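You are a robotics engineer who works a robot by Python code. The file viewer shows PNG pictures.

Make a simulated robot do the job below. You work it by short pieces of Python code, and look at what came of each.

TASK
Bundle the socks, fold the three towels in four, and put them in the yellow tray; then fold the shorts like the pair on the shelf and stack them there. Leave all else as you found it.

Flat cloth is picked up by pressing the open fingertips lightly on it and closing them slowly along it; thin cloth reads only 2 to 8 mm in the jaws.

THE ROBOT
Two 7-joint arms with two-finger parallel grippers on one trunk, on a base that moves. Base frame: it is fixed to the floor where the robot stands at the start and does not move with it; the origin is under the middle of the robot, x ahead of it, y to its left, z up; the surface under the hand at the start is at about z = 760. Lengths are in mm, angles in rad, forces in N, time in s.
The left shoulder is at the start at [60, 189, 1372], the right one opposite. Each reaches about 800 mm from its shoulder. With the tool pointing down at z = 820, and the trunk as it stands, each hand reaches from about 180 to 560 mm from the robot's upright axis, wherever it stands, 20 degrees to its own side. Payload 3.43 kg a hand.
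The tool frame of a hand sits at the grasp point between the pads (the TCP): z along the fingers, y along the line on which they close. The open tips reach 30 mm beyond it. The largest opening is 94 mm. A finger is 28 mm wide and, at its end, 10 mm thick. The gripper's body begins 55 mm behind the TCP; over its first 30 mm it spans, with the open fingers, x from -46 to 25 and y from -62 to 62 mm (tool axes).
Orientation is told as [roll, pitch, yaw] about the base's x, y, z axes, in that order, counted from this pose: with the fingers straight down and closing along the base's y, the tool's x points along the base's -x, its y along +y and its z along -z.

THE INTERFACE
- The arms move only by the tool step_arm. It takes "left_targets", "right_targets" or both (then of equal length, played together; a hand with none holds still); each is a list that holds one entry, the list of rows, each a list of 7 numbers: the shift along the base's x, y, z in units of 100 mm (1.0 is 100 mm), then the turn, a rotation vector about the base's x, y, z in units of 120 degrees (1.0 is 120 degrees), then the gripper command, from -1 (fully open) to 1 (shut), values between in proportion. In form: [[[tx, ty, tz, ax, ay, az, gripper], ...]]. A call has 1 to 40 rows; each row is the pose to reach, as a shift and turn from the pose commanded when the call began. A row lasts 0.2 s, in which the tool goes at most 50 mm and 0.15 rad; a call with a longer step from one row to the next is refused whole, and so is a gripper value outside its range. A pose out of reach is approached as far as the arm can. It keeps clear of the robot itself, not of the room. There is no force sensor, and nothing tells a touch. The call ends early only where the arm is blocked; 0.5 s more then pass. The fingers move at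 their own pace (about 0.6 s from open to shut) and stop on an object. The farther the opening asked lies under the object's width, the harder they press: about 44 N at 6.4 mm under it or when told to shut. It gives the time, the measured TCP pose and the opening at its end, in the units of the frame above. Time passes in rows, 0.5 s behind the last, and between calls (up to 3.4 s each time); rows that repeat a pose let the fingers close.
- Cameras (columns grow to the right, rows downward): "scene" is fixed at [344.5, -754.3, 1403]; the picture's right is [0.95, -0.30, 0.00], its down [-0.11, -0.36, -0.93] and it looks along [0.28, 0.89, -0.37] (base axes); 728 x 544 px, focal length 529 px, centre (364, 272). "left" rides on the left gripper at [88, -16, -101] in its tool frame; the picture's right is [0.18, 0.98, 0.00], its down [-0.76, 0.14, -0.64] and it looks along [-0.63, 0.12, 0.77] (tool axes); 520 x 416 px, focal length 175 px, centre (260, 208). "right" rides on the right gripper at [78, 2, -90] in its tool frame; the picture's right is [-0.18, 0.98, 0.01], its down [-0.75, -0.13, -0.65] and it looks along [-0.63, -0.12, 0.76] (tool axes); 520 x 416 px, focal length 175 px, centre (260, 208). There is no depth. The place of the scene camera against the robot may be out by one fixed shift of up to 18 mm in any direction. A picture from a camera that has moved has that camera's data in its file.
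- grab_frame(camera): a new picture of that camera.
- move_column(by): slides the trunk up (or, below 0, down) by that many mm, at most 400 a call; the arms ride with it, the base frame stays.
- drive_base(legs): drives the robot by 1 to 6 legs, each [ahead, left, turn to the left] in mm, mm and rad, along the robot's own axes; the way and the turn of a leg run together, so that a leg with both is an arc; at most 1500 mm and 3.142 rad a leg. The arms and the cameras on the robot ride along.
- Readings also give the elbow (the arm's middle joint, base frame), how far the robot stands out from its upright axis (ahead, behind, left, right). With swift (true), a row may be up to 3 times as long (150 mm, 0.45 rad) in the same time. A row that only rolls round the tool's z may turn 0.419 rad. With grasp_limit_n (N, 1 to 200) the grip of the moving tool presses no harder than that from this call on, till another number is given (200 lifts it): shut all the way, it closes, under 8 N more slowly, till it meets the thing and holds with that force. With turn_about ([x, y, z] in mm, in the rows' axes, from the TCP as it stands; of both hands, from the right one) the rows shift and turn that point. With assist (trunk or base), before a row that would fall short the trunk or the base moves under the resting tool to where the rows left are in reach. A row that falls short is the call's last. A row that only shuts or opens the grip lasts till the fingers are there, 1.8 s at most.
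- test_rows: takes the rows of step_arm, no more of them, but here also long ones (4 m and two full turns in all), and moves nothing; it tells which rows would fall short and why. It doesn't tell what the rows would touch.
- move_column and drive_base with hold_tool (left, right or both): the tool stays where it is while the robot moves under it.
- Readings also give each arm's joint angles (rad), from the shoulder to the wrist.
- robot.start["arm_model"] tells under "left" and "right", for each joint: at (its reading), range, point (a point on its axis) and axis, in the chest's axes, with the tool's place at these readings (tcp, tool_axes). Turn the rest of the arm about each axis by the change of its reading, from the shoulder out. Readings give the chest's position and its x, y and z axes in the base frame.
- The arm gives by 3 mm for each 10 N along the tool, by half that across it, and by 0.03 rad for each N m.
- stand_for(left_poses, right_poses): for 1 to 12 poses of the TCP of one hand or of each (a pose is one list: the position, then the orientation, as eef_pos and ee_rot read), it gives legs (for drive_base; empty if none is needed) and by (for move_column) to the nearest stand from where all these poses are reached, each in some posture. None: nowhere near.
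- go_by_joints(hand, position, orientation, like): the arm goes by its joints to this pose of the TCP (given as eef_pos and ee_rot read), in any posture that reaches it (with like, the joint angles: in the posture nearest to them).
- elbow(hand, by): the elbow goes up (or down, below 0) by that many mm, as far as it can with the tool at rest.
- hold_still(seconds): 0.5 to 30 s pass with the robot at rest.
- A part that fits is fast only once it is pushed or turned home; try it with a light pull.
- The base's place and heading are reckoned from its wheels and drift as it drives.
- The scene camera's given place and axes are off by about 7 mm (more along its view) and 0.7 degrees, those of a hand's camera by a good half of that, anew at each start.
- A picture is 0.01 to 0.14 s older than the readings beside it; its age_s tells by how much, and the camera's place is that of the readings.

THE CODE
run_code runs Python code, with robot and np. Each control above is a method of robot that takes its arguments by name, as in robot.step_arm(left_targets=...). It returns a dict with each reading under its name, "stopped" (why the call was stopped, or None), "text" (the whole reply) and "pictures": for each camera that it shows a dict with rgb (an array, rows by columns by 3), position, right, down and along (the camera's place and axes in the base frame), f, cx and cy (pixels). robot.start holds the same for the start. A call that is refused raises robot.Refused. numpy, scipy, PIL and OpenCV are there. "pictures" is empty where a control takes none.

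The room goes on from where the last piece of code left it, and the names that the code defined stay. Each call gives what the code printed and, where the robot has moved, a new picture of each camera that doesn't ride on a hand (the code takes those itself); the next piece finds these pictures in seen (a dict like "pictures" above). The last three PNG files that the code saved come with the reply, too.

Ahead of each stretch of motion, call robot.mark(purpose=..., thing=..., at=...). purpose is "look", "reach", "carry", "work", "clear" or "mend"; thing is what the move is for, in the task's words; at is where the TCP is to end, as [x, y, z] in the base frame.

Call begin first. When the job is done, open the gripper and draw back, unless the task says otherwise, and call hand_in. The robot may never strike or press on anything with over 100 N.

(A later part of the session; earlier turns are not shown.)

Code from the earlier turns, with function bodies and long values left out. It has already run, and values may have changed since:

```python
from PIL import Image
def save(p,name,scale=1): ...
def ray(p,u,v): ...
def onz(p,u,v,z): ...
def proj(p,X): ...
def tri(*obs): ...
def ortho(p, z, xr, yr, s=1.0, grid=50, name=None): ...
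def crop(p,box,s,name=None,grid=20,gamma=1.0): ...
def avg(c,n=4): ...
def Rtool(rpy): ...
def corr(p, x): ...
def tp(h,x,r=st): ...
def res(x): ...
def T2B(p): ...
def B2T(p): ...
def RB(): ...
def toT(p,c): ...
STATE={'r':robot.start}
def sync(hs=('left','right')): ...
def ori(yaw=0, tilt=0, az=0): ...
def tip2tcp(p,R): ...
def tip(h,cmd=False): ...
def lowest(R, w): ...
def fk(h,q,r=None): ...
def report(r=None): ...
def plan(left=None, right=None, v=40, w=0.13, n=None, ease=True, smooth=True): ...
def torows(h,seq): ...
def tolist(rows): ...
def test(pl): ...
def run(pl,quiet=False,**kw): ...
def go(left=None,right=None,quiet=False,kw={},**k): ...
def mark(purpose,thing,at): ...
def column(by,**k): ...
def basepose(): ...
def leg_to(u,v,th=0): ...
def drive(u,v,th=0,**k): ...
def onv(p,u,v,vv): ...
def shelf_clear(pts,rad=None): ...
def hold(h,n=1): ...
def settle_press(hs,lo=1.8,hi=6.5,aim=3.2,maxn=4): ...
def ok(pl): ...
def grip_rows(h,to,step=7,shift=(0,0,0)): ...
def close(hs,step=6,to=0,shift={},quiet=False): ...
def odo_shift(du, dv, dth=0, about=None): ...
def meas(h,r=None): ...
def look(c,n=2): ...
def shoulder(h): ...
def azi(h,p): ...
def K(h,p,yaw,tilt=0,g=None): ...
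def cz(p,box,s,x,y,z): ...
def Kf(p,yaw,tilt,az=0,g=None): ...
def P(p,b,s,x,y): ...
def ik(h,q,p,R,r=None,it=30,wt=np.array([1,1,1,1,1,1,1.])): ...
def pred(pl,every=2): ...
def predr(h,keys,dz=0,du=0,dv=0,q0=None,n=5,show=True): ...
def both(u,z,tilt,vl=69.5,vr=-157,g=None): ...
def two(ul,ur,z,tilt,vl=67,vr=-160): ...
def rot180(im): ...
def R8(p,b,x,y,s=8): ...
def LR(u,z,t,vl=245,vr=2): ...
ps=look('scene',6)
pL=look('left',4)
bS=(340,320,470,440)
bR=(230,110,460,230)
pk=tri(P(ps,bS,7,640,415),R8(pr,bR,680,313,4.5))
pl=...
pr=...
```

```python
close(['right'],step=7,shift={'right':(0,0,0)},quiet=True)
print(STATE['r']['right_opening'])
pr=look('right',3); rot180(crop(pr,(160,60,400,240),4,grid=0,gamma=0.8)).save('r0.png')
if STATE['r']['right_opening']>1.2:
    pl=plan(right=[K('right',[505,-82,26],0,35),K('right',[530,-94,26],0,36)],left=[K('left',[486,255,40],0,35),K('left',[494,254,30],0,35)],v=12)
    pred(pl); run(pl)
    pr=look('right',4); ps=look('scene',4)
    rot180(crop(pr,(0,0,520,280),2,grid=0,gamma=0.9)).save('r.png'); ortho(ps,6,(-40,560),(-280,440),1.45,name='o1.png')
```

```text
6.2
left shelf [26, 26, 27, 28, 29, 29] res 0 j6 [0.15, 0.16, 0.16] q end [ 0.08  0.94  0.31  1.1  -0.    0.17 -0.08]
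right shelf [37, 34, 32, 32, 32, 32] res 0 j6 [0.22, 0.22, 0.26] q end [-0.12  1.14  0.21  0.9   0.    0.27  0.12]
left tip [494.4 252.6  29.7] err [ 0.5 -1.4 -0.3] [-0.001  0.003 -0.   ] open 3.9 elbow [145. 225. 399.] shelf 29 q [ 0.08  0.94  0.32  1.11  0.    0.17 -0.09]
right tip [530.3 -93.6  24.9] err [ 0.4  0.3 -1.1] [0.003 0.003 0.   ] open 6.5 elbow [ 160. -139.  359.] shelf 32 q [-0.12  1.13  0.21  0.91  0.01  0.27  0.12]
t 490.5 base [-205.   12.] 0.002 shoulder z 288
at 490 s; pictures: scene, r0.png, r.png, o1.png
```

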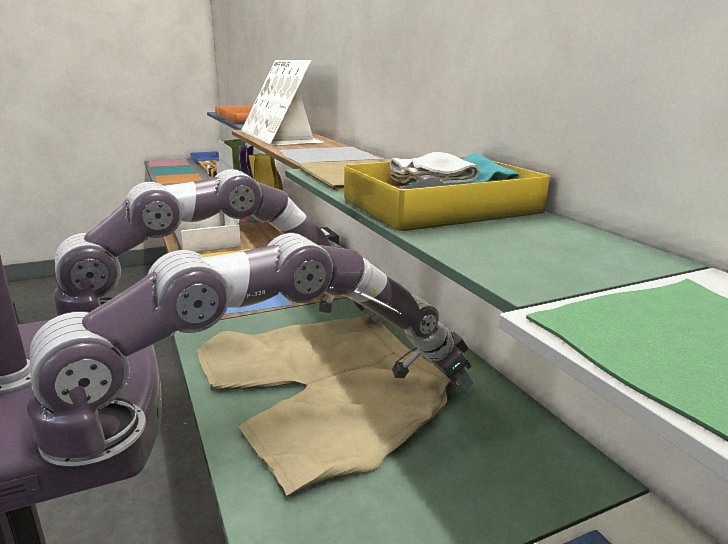

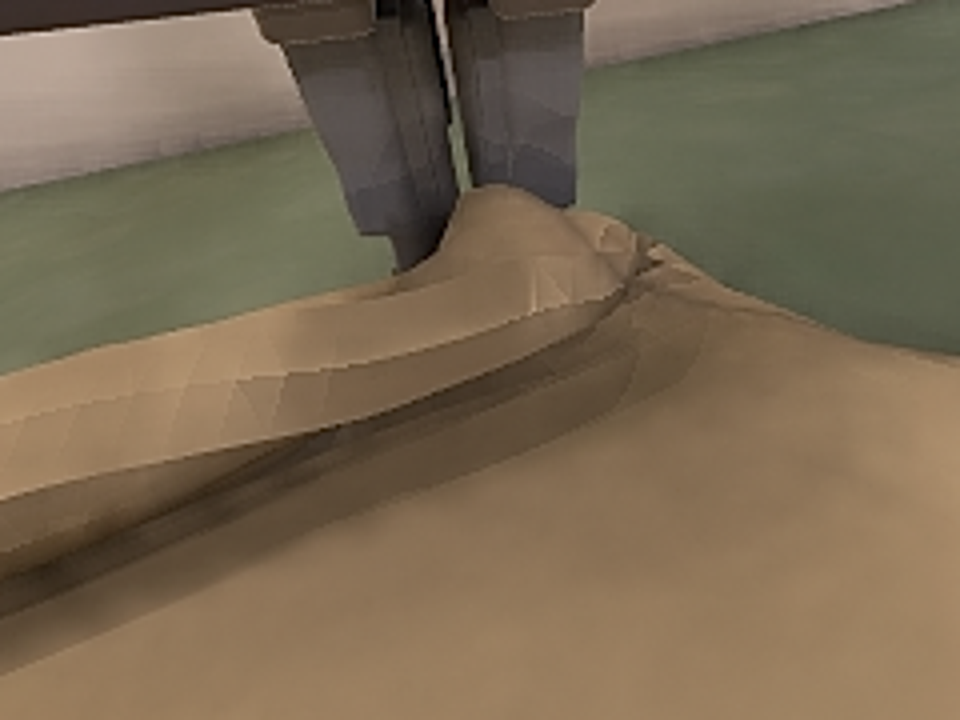

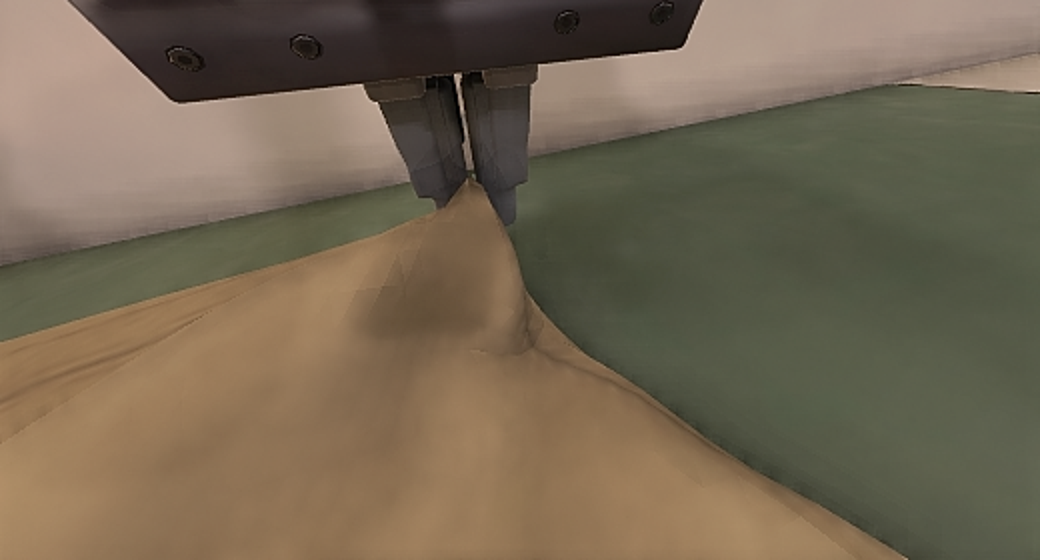

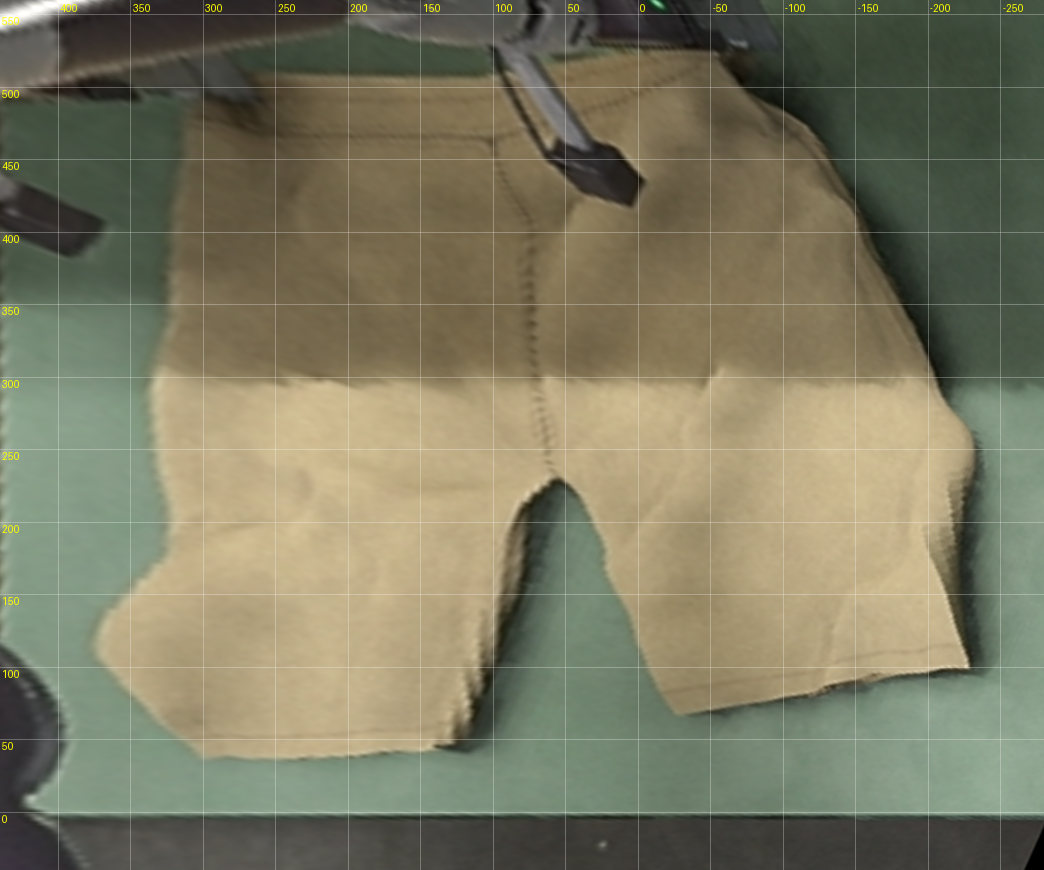

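```python
mark('clear','shorts',[400,-230,90])
go(right=[K('right',[532,-95,16],0,36)],v=8,quiet=True)
close(['right'],step=12,to=46,shift={'right':(0,-14,4)},quiet=True)
pl=plan(right=[K('right',[524,-128,44],0,38,46),K('right',[470,-190,70],0,36,46),K('right',[400,-235,92],0,32,46)],v=[14,28,30])
pred(pl); run(pl)
pr=look('right',6); ps=look('scene',6); pL=look('left',4)
ortho(pr,6,(380,580),(-180,140),3.2,grid=20,name='o1.png'); ortho(ps,6,(380,580),(-180,140),3.2,grid=20,name='o2.png')
for dz in (0,-35):
    q=predr('left',[K('left',[497,235,62],0,40)],dz=dz)
    sh=shoulder('left'); 
    def Kd(p,t): return (p,ori(0,t,np.degrees(np.arctan2(p[1]-129,p[0]+147))),None)
    predr('left',[Kd([505,60,72],42),Kd([515,-40,55],40),Kd([520,-70,20],37)],dz=dz,dv=-72,q0=q)
```

```text
right shelf [33, 28, 25, 20, 20, 23, 26, 32, 39, 43] res 0 j6 [0.26, 0.19, 0.15, 0.1, 0.09] q end [ 0.11  0.53  0.44  1.52  0.    0.09 -0.11]
left tip [494.3 254.   29.7] err [ 0.3 -0.  -0.3] [ 0.003  0.002 -0.001] open 3.9 elbow [145. 225. 398.] shelf 29 q [ 0.08  0.94  0.32  1.11 -0.01  0.17 -0.07]
right tip [ 400.2 -234.8   91.5] err [ 0.1  0.2 -0.5] [ 0.002 -0.002  0.001] open 45.5 elbow [  84. -201.  488.] shelf 45 q [ 0.11  0.52  0.44  1.53  0.04  0.09 -0.14]
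t 495.0 base [-205.   12.] 0.002 shoulder z 288
left [497 235  62] shelf 25 res 0 j6 [0.15, 0.13, 0.1, 0.08, 0.06] [ 0.05  0.84  0.35  1.18  0.    0.06 -0.06]
left [505  60  72] shelf 22 res 0 j6 [0.06, 0.06, 0.05, 0.05, 0.05] [-0.11  0.85  0.34  1.17 -0.01  0.05  0.11]
left [515 -40  55] shelf 22 res 0 j6 [0.08, 0.1, 0.13, 0.16, 0.19] [-0.25  1.02  0.25  0.98 -0.01  0.19  0.26]
left [520 -70  20] shelf 29 res 0 j6 [0.21, 0.23, 0.26, 0.28, 0.31] [-0.29  1.21  0.17  0.81 -0.    0.31  0.3 ]
left [497 235  62] shelf 31 res 0 j6 [0.16, 0.15, 0.14, 0.13, 0.12] [ 0.05  0.78  0.33  1.21  0.    0.12 -0.05]
left [505  60  72] shelf 28 res 0 j6 [0.12, 0.12, 0.12, 0.11, 0.11] [-0.11  0.78  0.32  1.19 -0.01  0.11  0.11]
left [515 -40  55] shelf 29 res 0 j6 [0.14, 0.16, 0.19, 0.22, 0.25] [-0.25  0.95  0.24  1.01 -0.01  0.25  0.26]
left [520 -70  20] shelf 36 res 0 j6 [0.26, 0.28, 0.3, 0.33, 0.35] [-0.29  1.13  0.17  0.85 -0.    0.35  0.3 ]
at 495 s; pictures: scene, o1.png, o2.png
```

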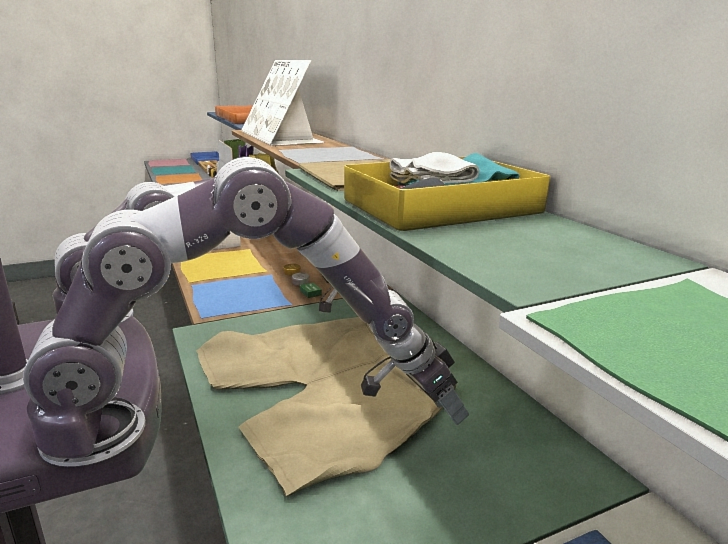

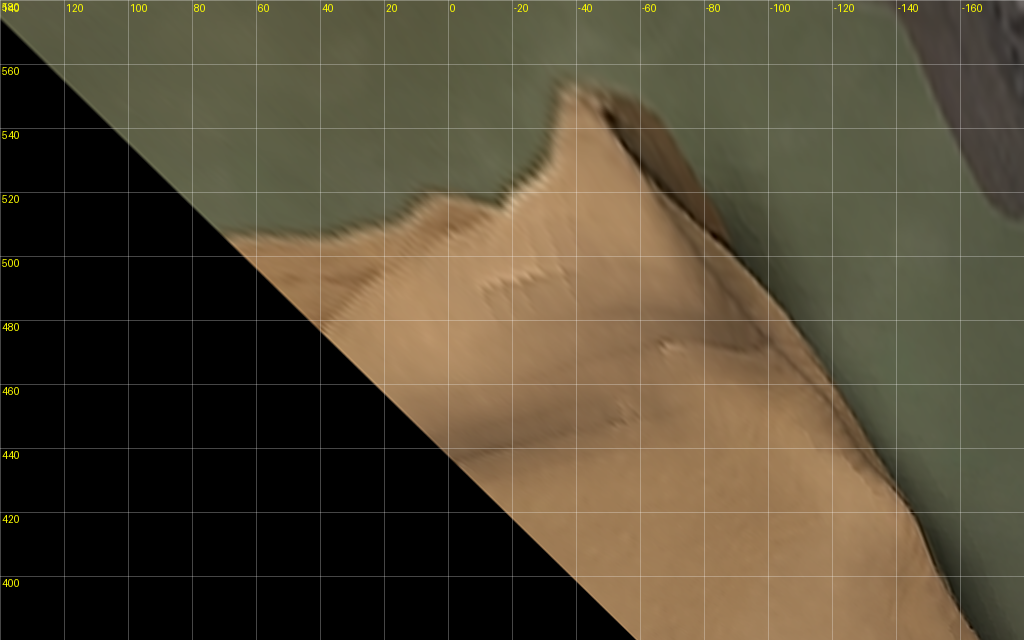

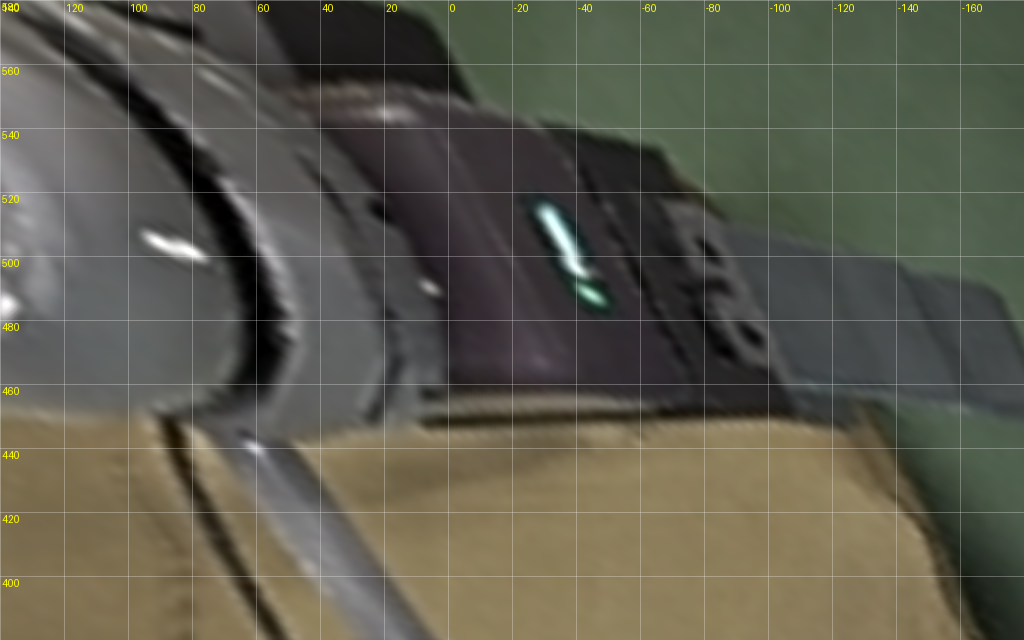

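```python
pr=look('right',8)
bR=(300,100,520,220)
rot180(crop(pr,bR,4.7,grid=0,gamma=0.8)).save('c1.png')
pL=look('left',6); rot180(crop(pL,(0,60,330,260),3,grid=0,gamma=0.8)).save('l.png')
print(pr['position'])
```

```text
[ 268.772 -234.421  156.563]
at 495 s; pictures: c1.png, l.png
```

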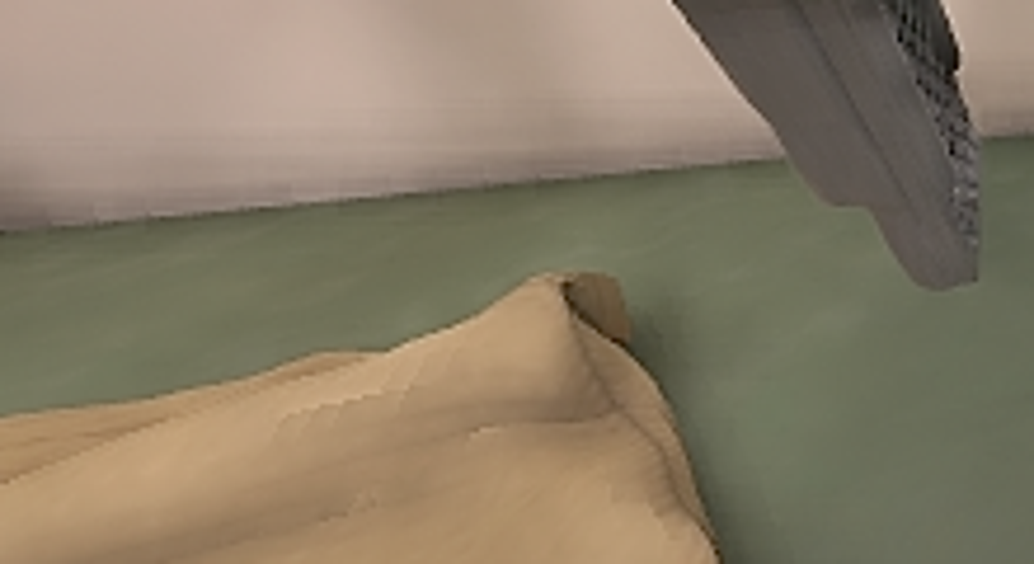

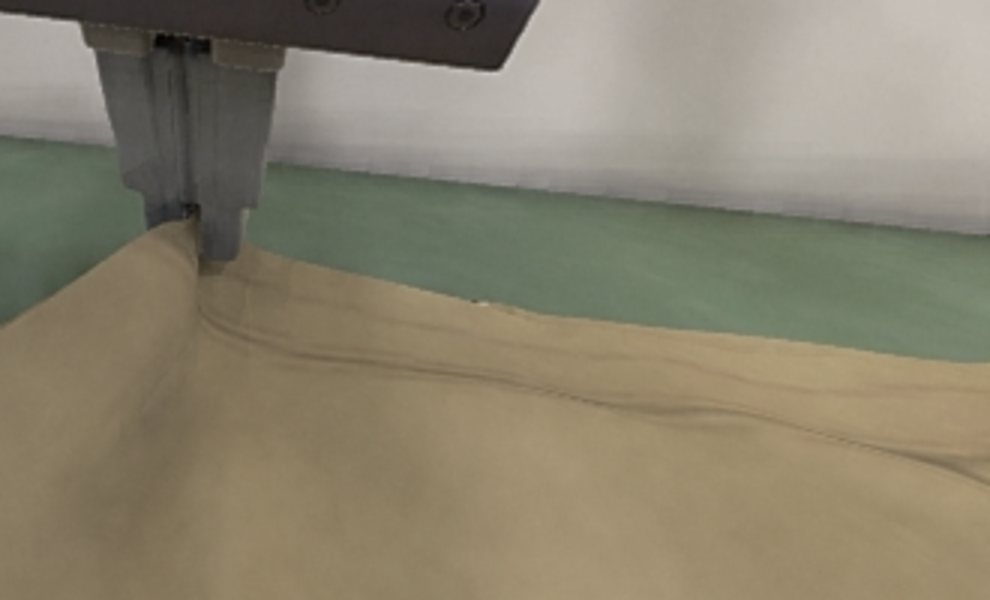

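```python
mark('mend','shorts',[378,-120,8])
pl=plan(right=[K('right',[425,-140,45],0,30,34),K('right',[432,-108,22],0,29,32),K('right',[430,-106,8.5],0,29,32)],v=[28,16,8])
pred(pl); run(pl,quiet=True)
settle_press(['right'],lo=1.2,hi=4,aim=2.2)
z=tip('right',True)[2]
pl=plan(right=[K('right',[380,-116,z],0,29)],v=12); run(pl)
pr=look('right',4); rot180(crop(pr,(160,80,460,260),3.4,grid=0,gamma=0.8)).save('r.png'); crop(look('scene',4),(360,330,480,440),8,'c1.png',grid=0,gamma=0.8)
```

```text
right shelf [43, 42, 41, 41, 42, 43, 44, 47, 49, 51] res 0 j6 [0.09, 0.11, 0.12, 0.14, 0.12] q end [-0.12  0.83  0.41  1.28 -0.    0.12  0.12]
pressed: {'right': (np.float64(10.7), np.float64(2.1))}
left tip [494.1 254.2  29.8] err [ 0.2  0.2 -0.2] [ 0.001  0.002 -0.002] open 3.9 elbow [144. 225. 399.] shelf 29 q [ 0.08  0.94  0.32  1.11 -0.01  0.17 -0.07]
right tip [ 382.3 -116.7   10.7] err [ 2.1 -0.7  2.1] [-0.002 -0.008  0.003] open 34.3 elbow [ 112. -147.  443.] shelf 76 q [-0.11  0.66  0.51  1.49  0.04 -0.04  0.07]
t 498.6 base [-205.   12.] 0.002 shoulder z 288
at 499 s; pictures: scene, r.png, c1.png
```

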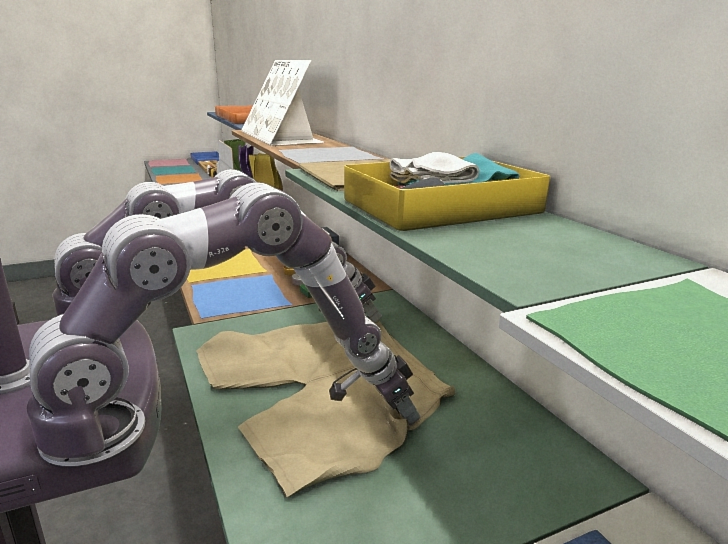

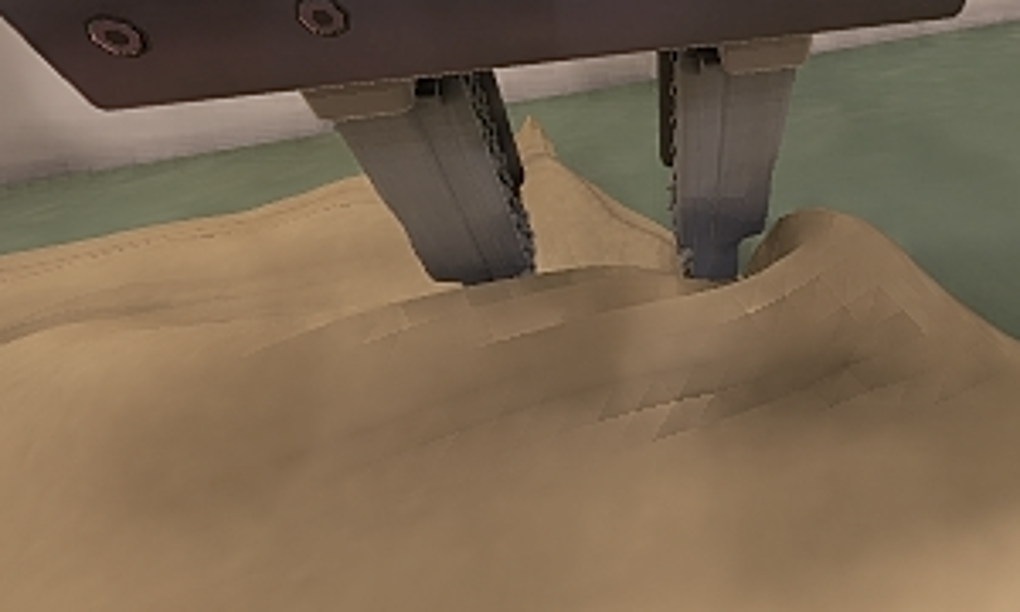

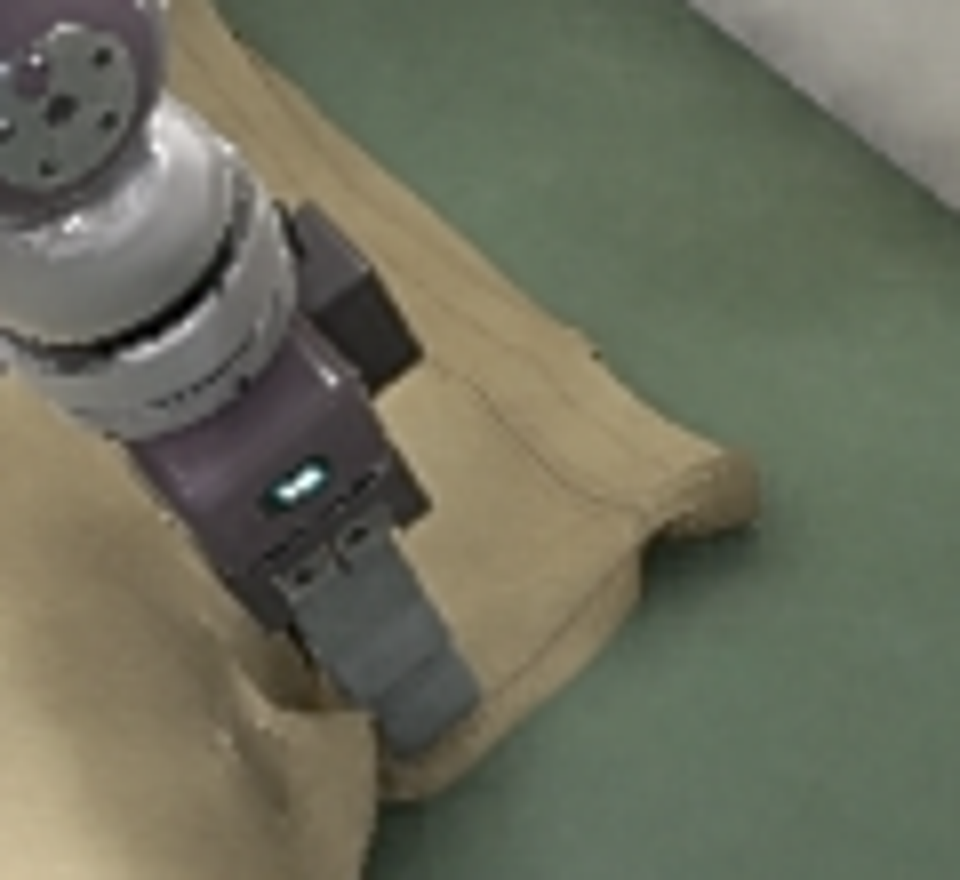

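```python
ps=look('scene',4)
print('W_R top',[cz(ps,(360,330),8,755,490,z) for z in (8,16)],'band lower',[cz(ps,(360,330),8,645,525,z) for z in (8,16)])
mark('work','shorts',[492,-72,22])
pl=plan(right=[K('right',[384,-122,40],0,29,40),K('right',[360,-195,100],0,28,44)],left=[K('left',[494,250,46],0,38),K('left',[493,228,66],0,41)],v=[16,28])
pred(pl); run(pl,quiet=True)
pr=look('right',4)
drive(-205,-58)
ps=look('scene',4); pr2=look('right',4)
ortho(ps,8,(-40,560),(-280,440),1.45,name='o1.png'); ortho(pr,8,(380,580),(-180,140),3.2,grid=20,name='o2.png')
```

```text
W_R top [array([506.3, -93.9,   8. ]), array([ 499. , -103.7,   16. ])] band lower [array([471.1, -95.8,   8. ]), array([ 464.2, -105.6,   16. ])]
left shelf [29, 29, 28, 28, 27, 27, 27, 27] res 0 j6 [0.16, 0.1, 0.07, 0.03] q end [ 0.04  0.81  0.36  1.22  0.04  0.03 -0.08]
right shelf [74, 70, 66, 61, 58, 56, 55, 55] res 0 j6 [-0.02, 0.03, 0.08, 0.11] q end [ 0.04  0.45  0.39  1.69 -0.    0.12 -0.04]
left tip [493.5 155.9  65.6] err [0. 0. 0.] [0. 0. 0.] open 3.9 elbow [131. 142. 428.] shelf 26 q [ 0.04  0.81  0.35  1.24  0.03  0.02 -0.07]
right tip [ 359.8 -267.    99.1] err [0. 0. 0.] [0. 0. 0.] open 44.5 elbow [  62. -255.  509.] shelf 56 q [ 0.04  0.41  0.47  1.64  0.03  0.13 -0.07]
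t 502.5 base [-201.  -60.] -0.004 shoulder z 288
at 502 s; pictures: scene, o1.png, o2.png
```

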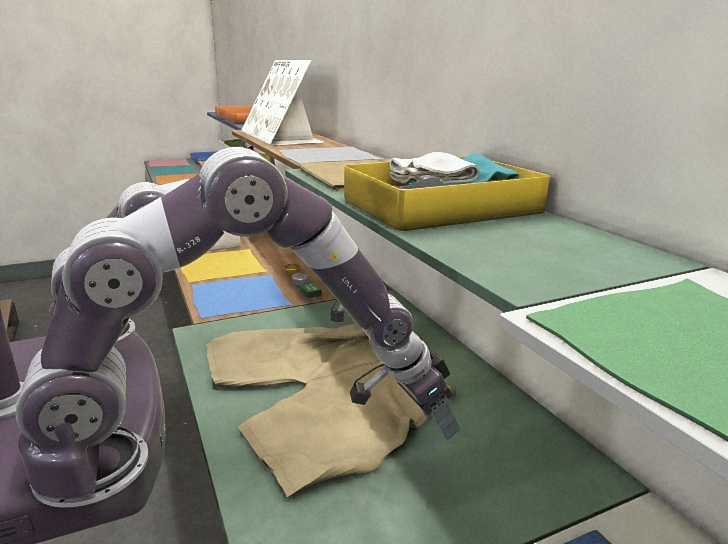

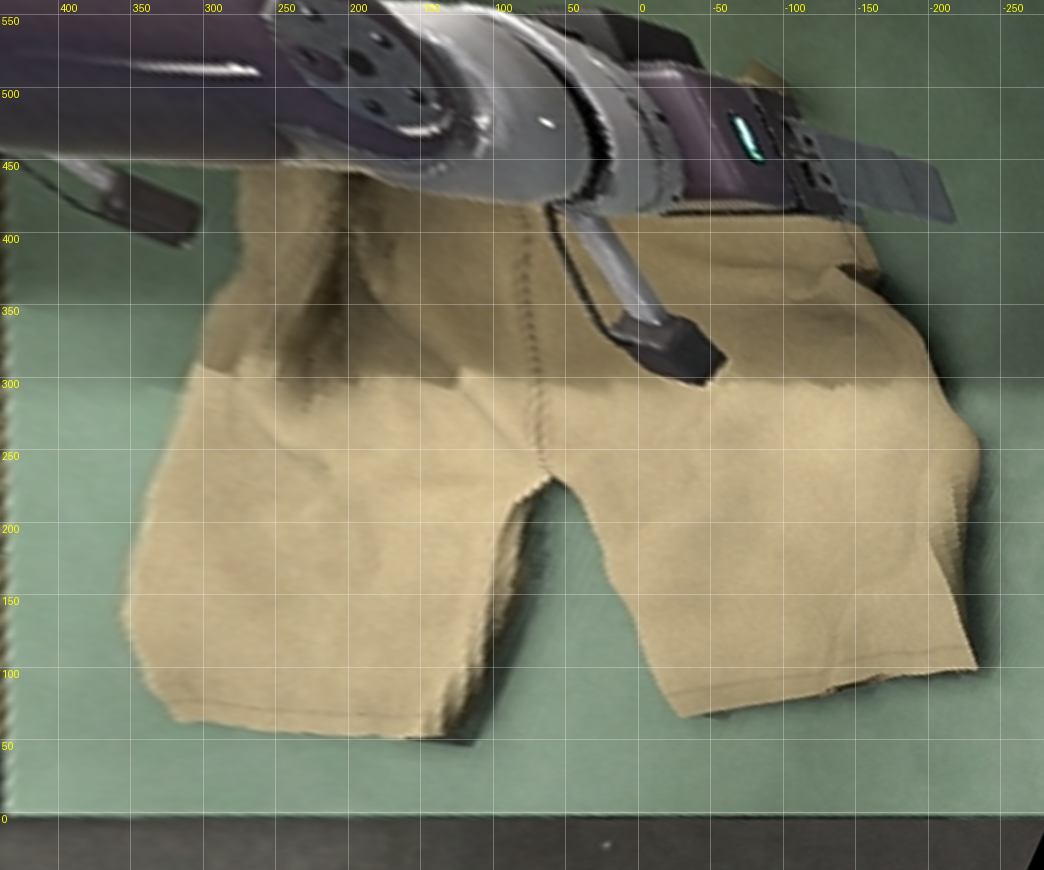

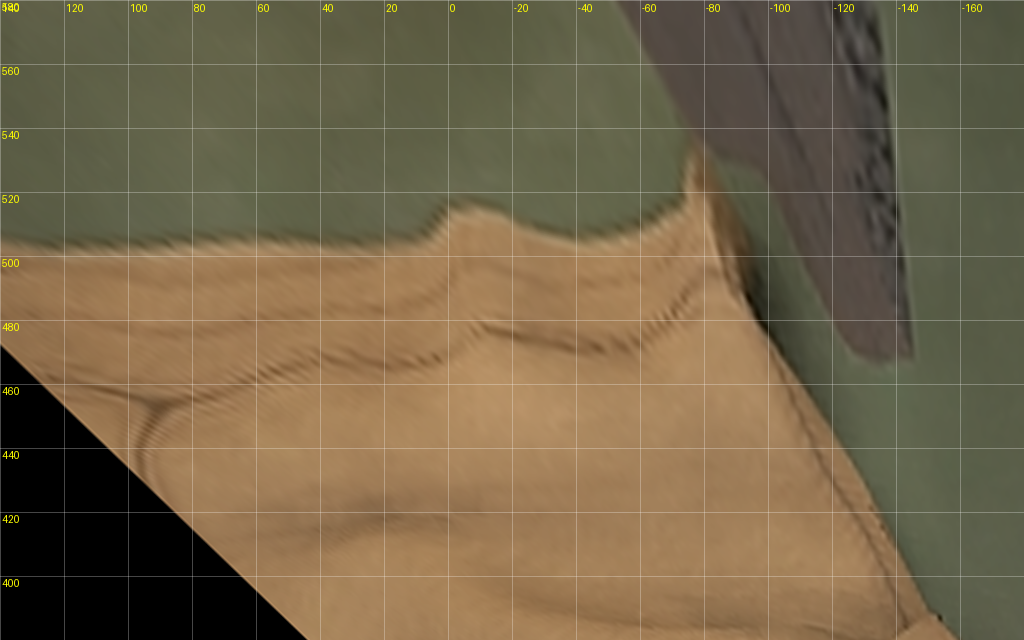

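```python
pl=plan(left=[K('left',[495,70,74],0,42),K('left',[497,-20,64],0,41),K('left',[498,-72,38],0,38)],v=[22,22,16])
pred(pl)
if ok(pl):
    run(pl)
    pL=look('left',3); pr=look('right',4); ps=look('scene',4)
    rot180(crop(pL,(0,0,520,280),2,grid=0,gamma=0.9)).save('l.png'); rot180(crop(pr,(260,60,520,260),4,grid=0,gamma=0.9)).save('r.png'); ortho(ps,8,(-40,560),(-280,440),1.45,name='o1.png')
```

```text
left shelf [25, 24, 23, 23, 24, 23, 23, 25, 26, 27, 29, 32, 35, 36] res 0 j6 [0.03, 0.02, 0.01, 0.04, 0.08, 0.13, 0.19] q end [-0.3   1.07  0.2   1.01 -0.    0.2   0.31]
14 rows: every row is in reach
left tip [498.6 -71.8  37.8] err [ 0.5  0.1 -0.2] [ 0.001 -0.002  0.003] open 3.9 elbow [144.  39. 385.] shelf 35 q [-0.3   1.08  0.15  1.06 -0.01  0.18  0.32]
right tip [ 359.7 -267.3   98.9] err [-0.1 -0.3 -0.2] [0. 0. 0.] open 44.5 elbow [  62. -256.  508.] shelf 56 q [ 0.04  0.39  0.52  1.61  0.03  0.14 -0.07]
t 505.6 base [-201.  -60.] -0.004 shoulder z 290
at 506 s; pictures: scene, l.png, r.png, o1.png
```

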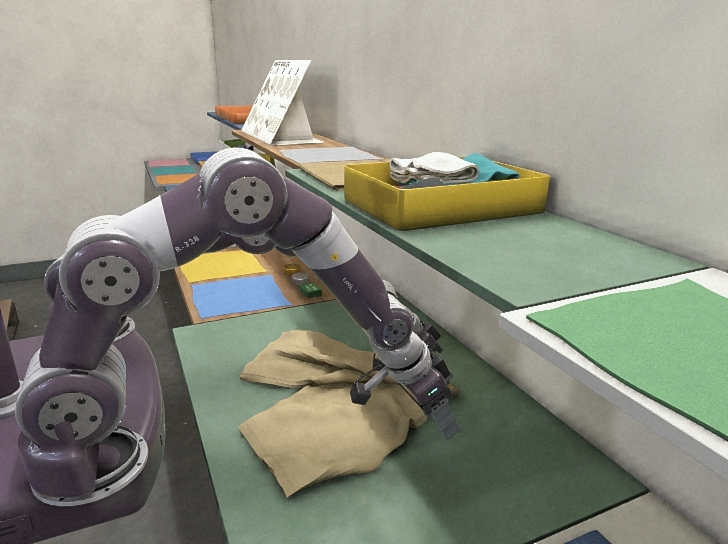

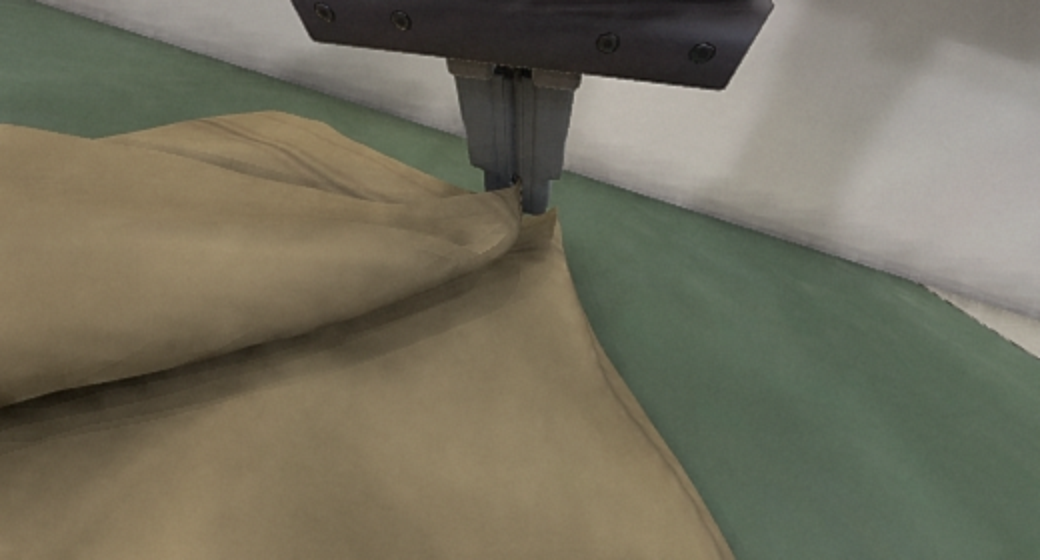

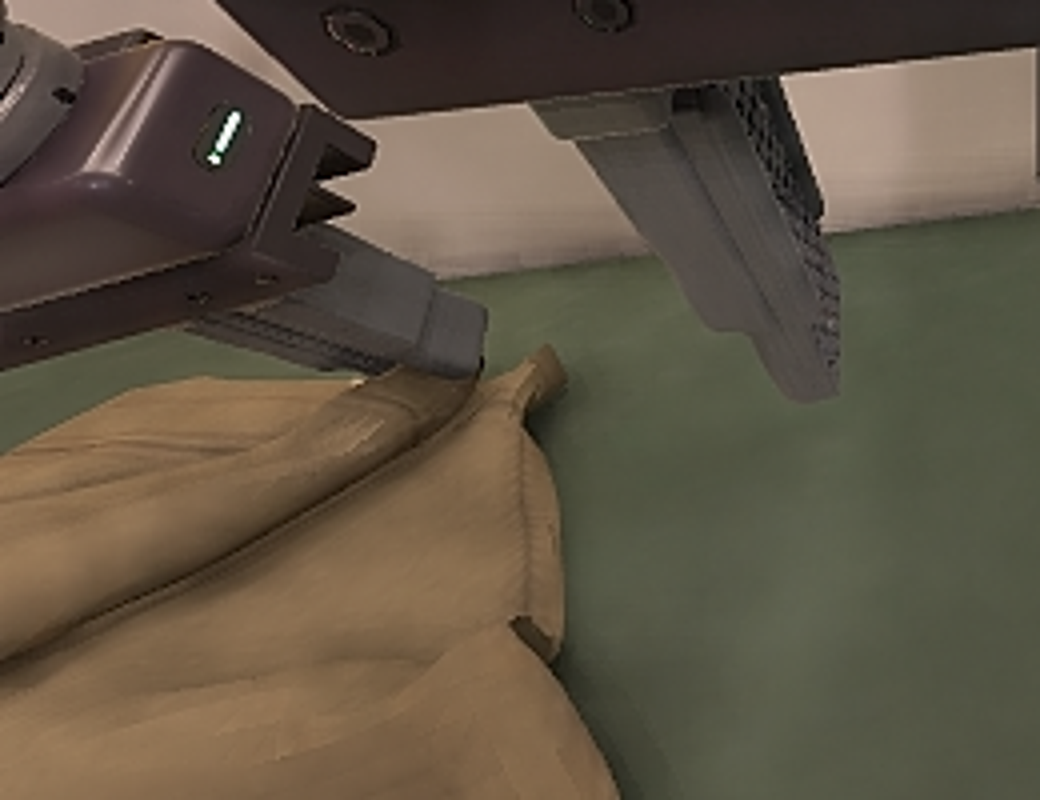

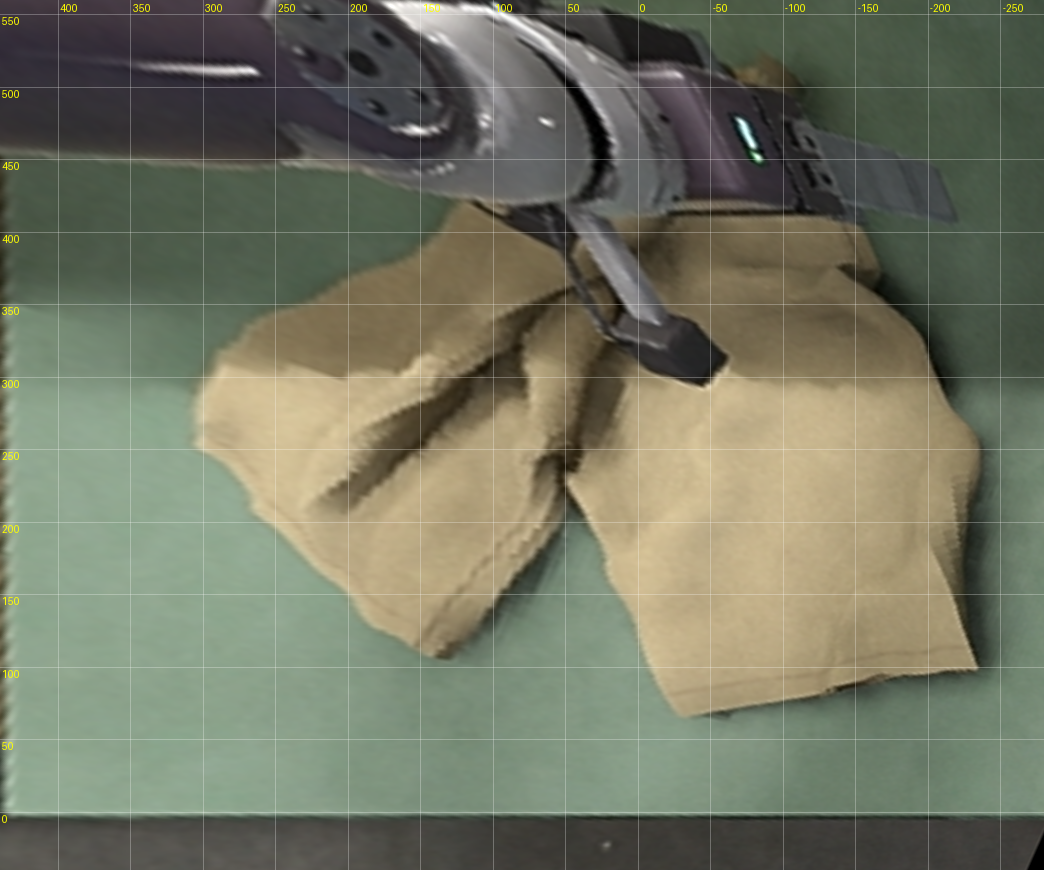

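```python
go(left=[K('left',[501,-88,24],0,37)],v=10,quiet=True)
mark('clear','shorts',[450,70,80])
close(['left'],step=10,to=30,shift={'left':(0,-10,2)},quiet=True)
pl=plan(left=[K('left',[496,-100,52],0,40,32),K('left',[470,-20,84],0,40,40),K('left',[440,90,90],0,36,44)],right=[None,K('right',[385,-220,95],0,30,44),K('right',[425,-130,75],0,33,44)],v=[14,28,30])
pred(pl)
if ok(pl):
    run(pl)
    pL=look('left',4); pr=look('right',4); ps=look('scene',4)
    rot180(crop(pL,(0,0,520,280),2,grid=0,gamma=0.85)).save('l.png'); rot180(crop(pr,(0,0,520,280),2,grid=0,gamma=0.85)).save('r.png'); crop(ps,(360,330,480,440),8,'c1.png',grid=0,gamma=0.8)
```

```text
left shelf [40, 36, 33, 27, 24, 24, 24, 24, 25, 26, 27] res 0 j6 [0.24, 0.16, 0.1, 0.04, 0.04, 0.04] q end [-0.07  0.7   0.25  1.52 -0.01  0.04  0.08]
right shelf [55, 55, 55, 54, 51, 47, 43, 41, 39, 38, 37] res 0 j6 [0.14, 0.14, 0.12, 0.12, 0.12, 0.12] q end [-0.21  0.65  0.44  1.35 -0.    0.12  0.21]
11 rows: every row is in reach
left tip [439.7  89.9  89.9] err [-0.3 -0.1 -0.1] [ 0.     0.001 -0.001] open 44.2 elbow [105. 113. 478.] shelf 28 q [-0.07  0.69  0.26  1.52 -0.02  0.04  0.09]
right tip [ 424.5 -130.2   75.4] err [-0.4 -0.2  0.4] [ 0.     0.004 -0.002] open 44.5 elbow [ 102. -196.  461.] shelf 38 q [-0.21  0.65  0.44  1.36  0.    0.12  0.2 ]
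t 510.5 base [-201.  -60.] -0.004 shoulder z 291
at 510 s; pictures: scene, l.png, r.png, c1.png
```

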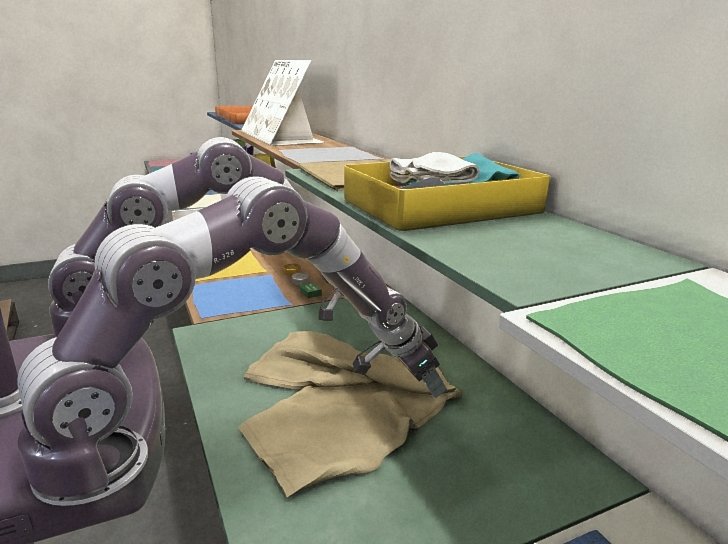

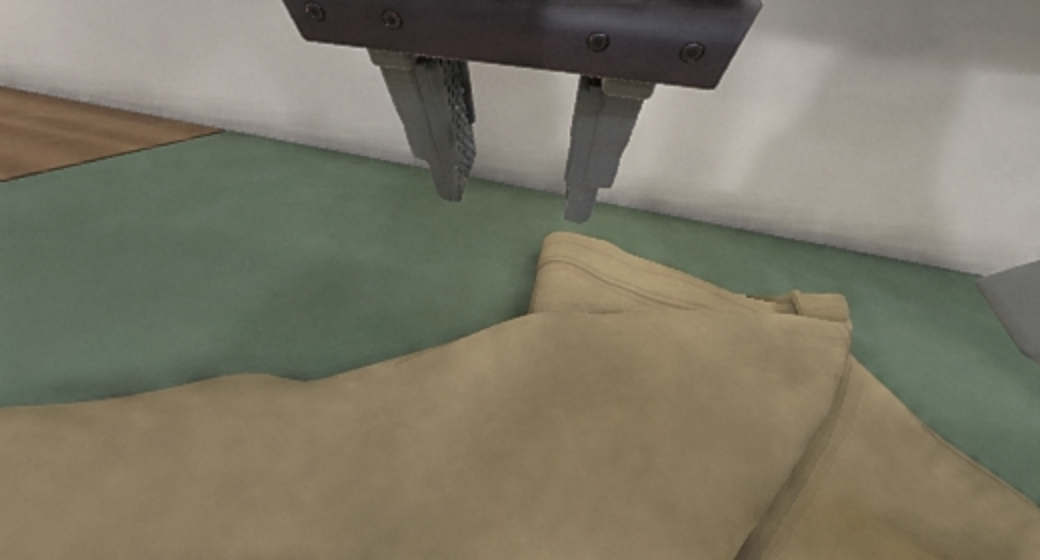

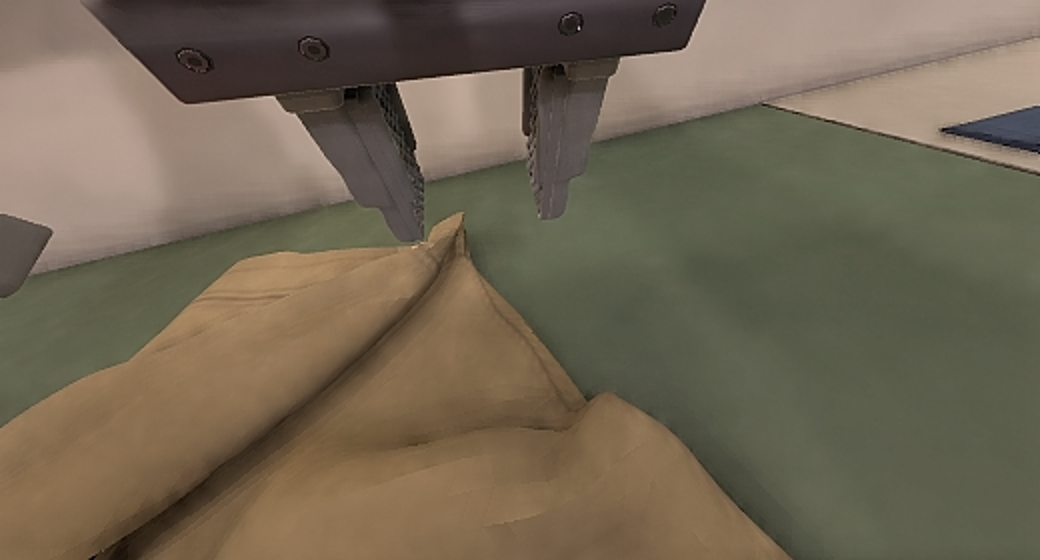

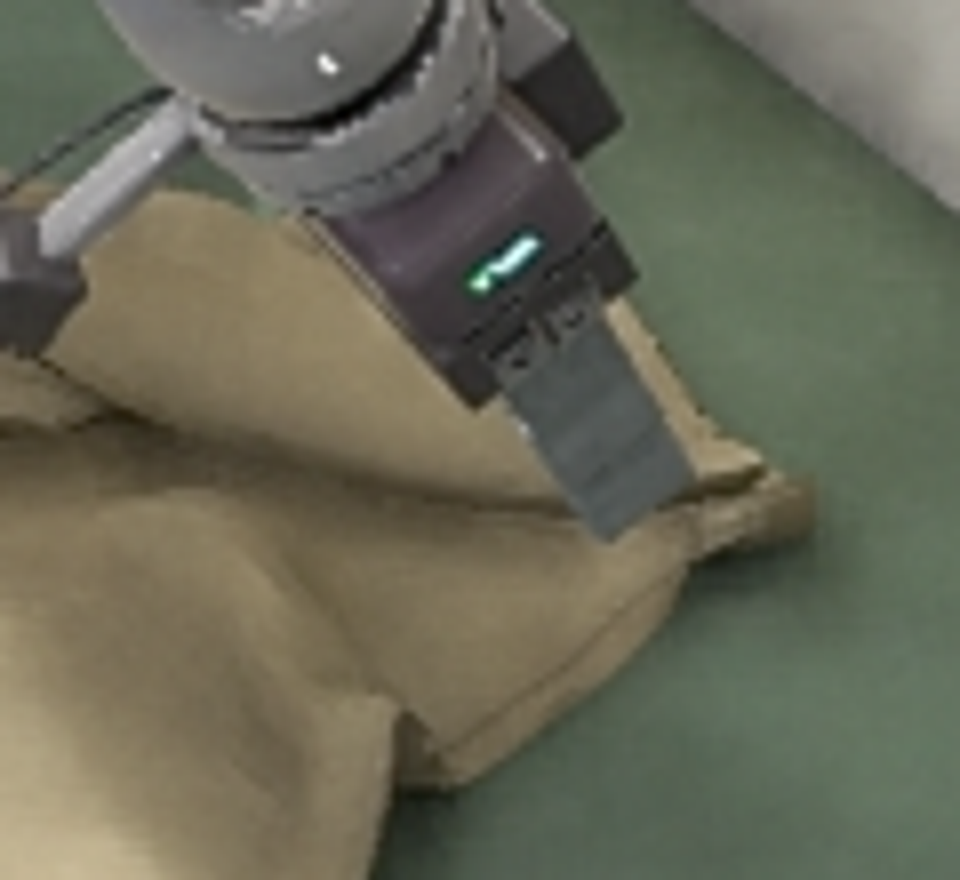

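```python
pL=look('left',8); pr=look('right',8); ps=look('scene',8)
def Q(p,x,y): return (p,520-x/2,280-y/2)
print('W_R',tri(Q(pL,845,297),Q(pr,463,213),P(ps,(360,330),8,808,482)))
print('W_L',tri(Q(pL,848,322),P(ps,(360,330),8,762,465)))
print('fold top',tri(Q(pL,552,233),Q(pr,243,259)))
print('fold stitch',tri(Q(pL,538,265),Q(pr,197,300)))
rot180(crop(pL,(80,90,280,180),5,grid=0,gamma=0.8)).save('c1.png'); rot180(crop(pr,(260,110,460,200),5,grid=0,gamma=0.8)).save('c2.png')
a=ortho(pL,18,(400,560),(-160,140),3.4,grid=20); b=ortho(pr,18,(400,560),(-160,140),3.4,grid=20)
Image.fromarray(np.vstack([np.array(a),np.array(b)])).save('o1.png')
```

```text
W_R (array([ 504.9, -113.6,   28.3]), [3.0, 5.4, 4.9])
W_L (array([ 493.7, -110.2,   25.1]), [3.8, 3.8])
fold top (array([541.3,  66.6,  15.3]), [1.2, 1.2])
fold stitch (array([502.2,  73.5,  12.3]), [2.4, 2.4])
at 510 s; pictures: c1.png, c2.png, o1.png
```

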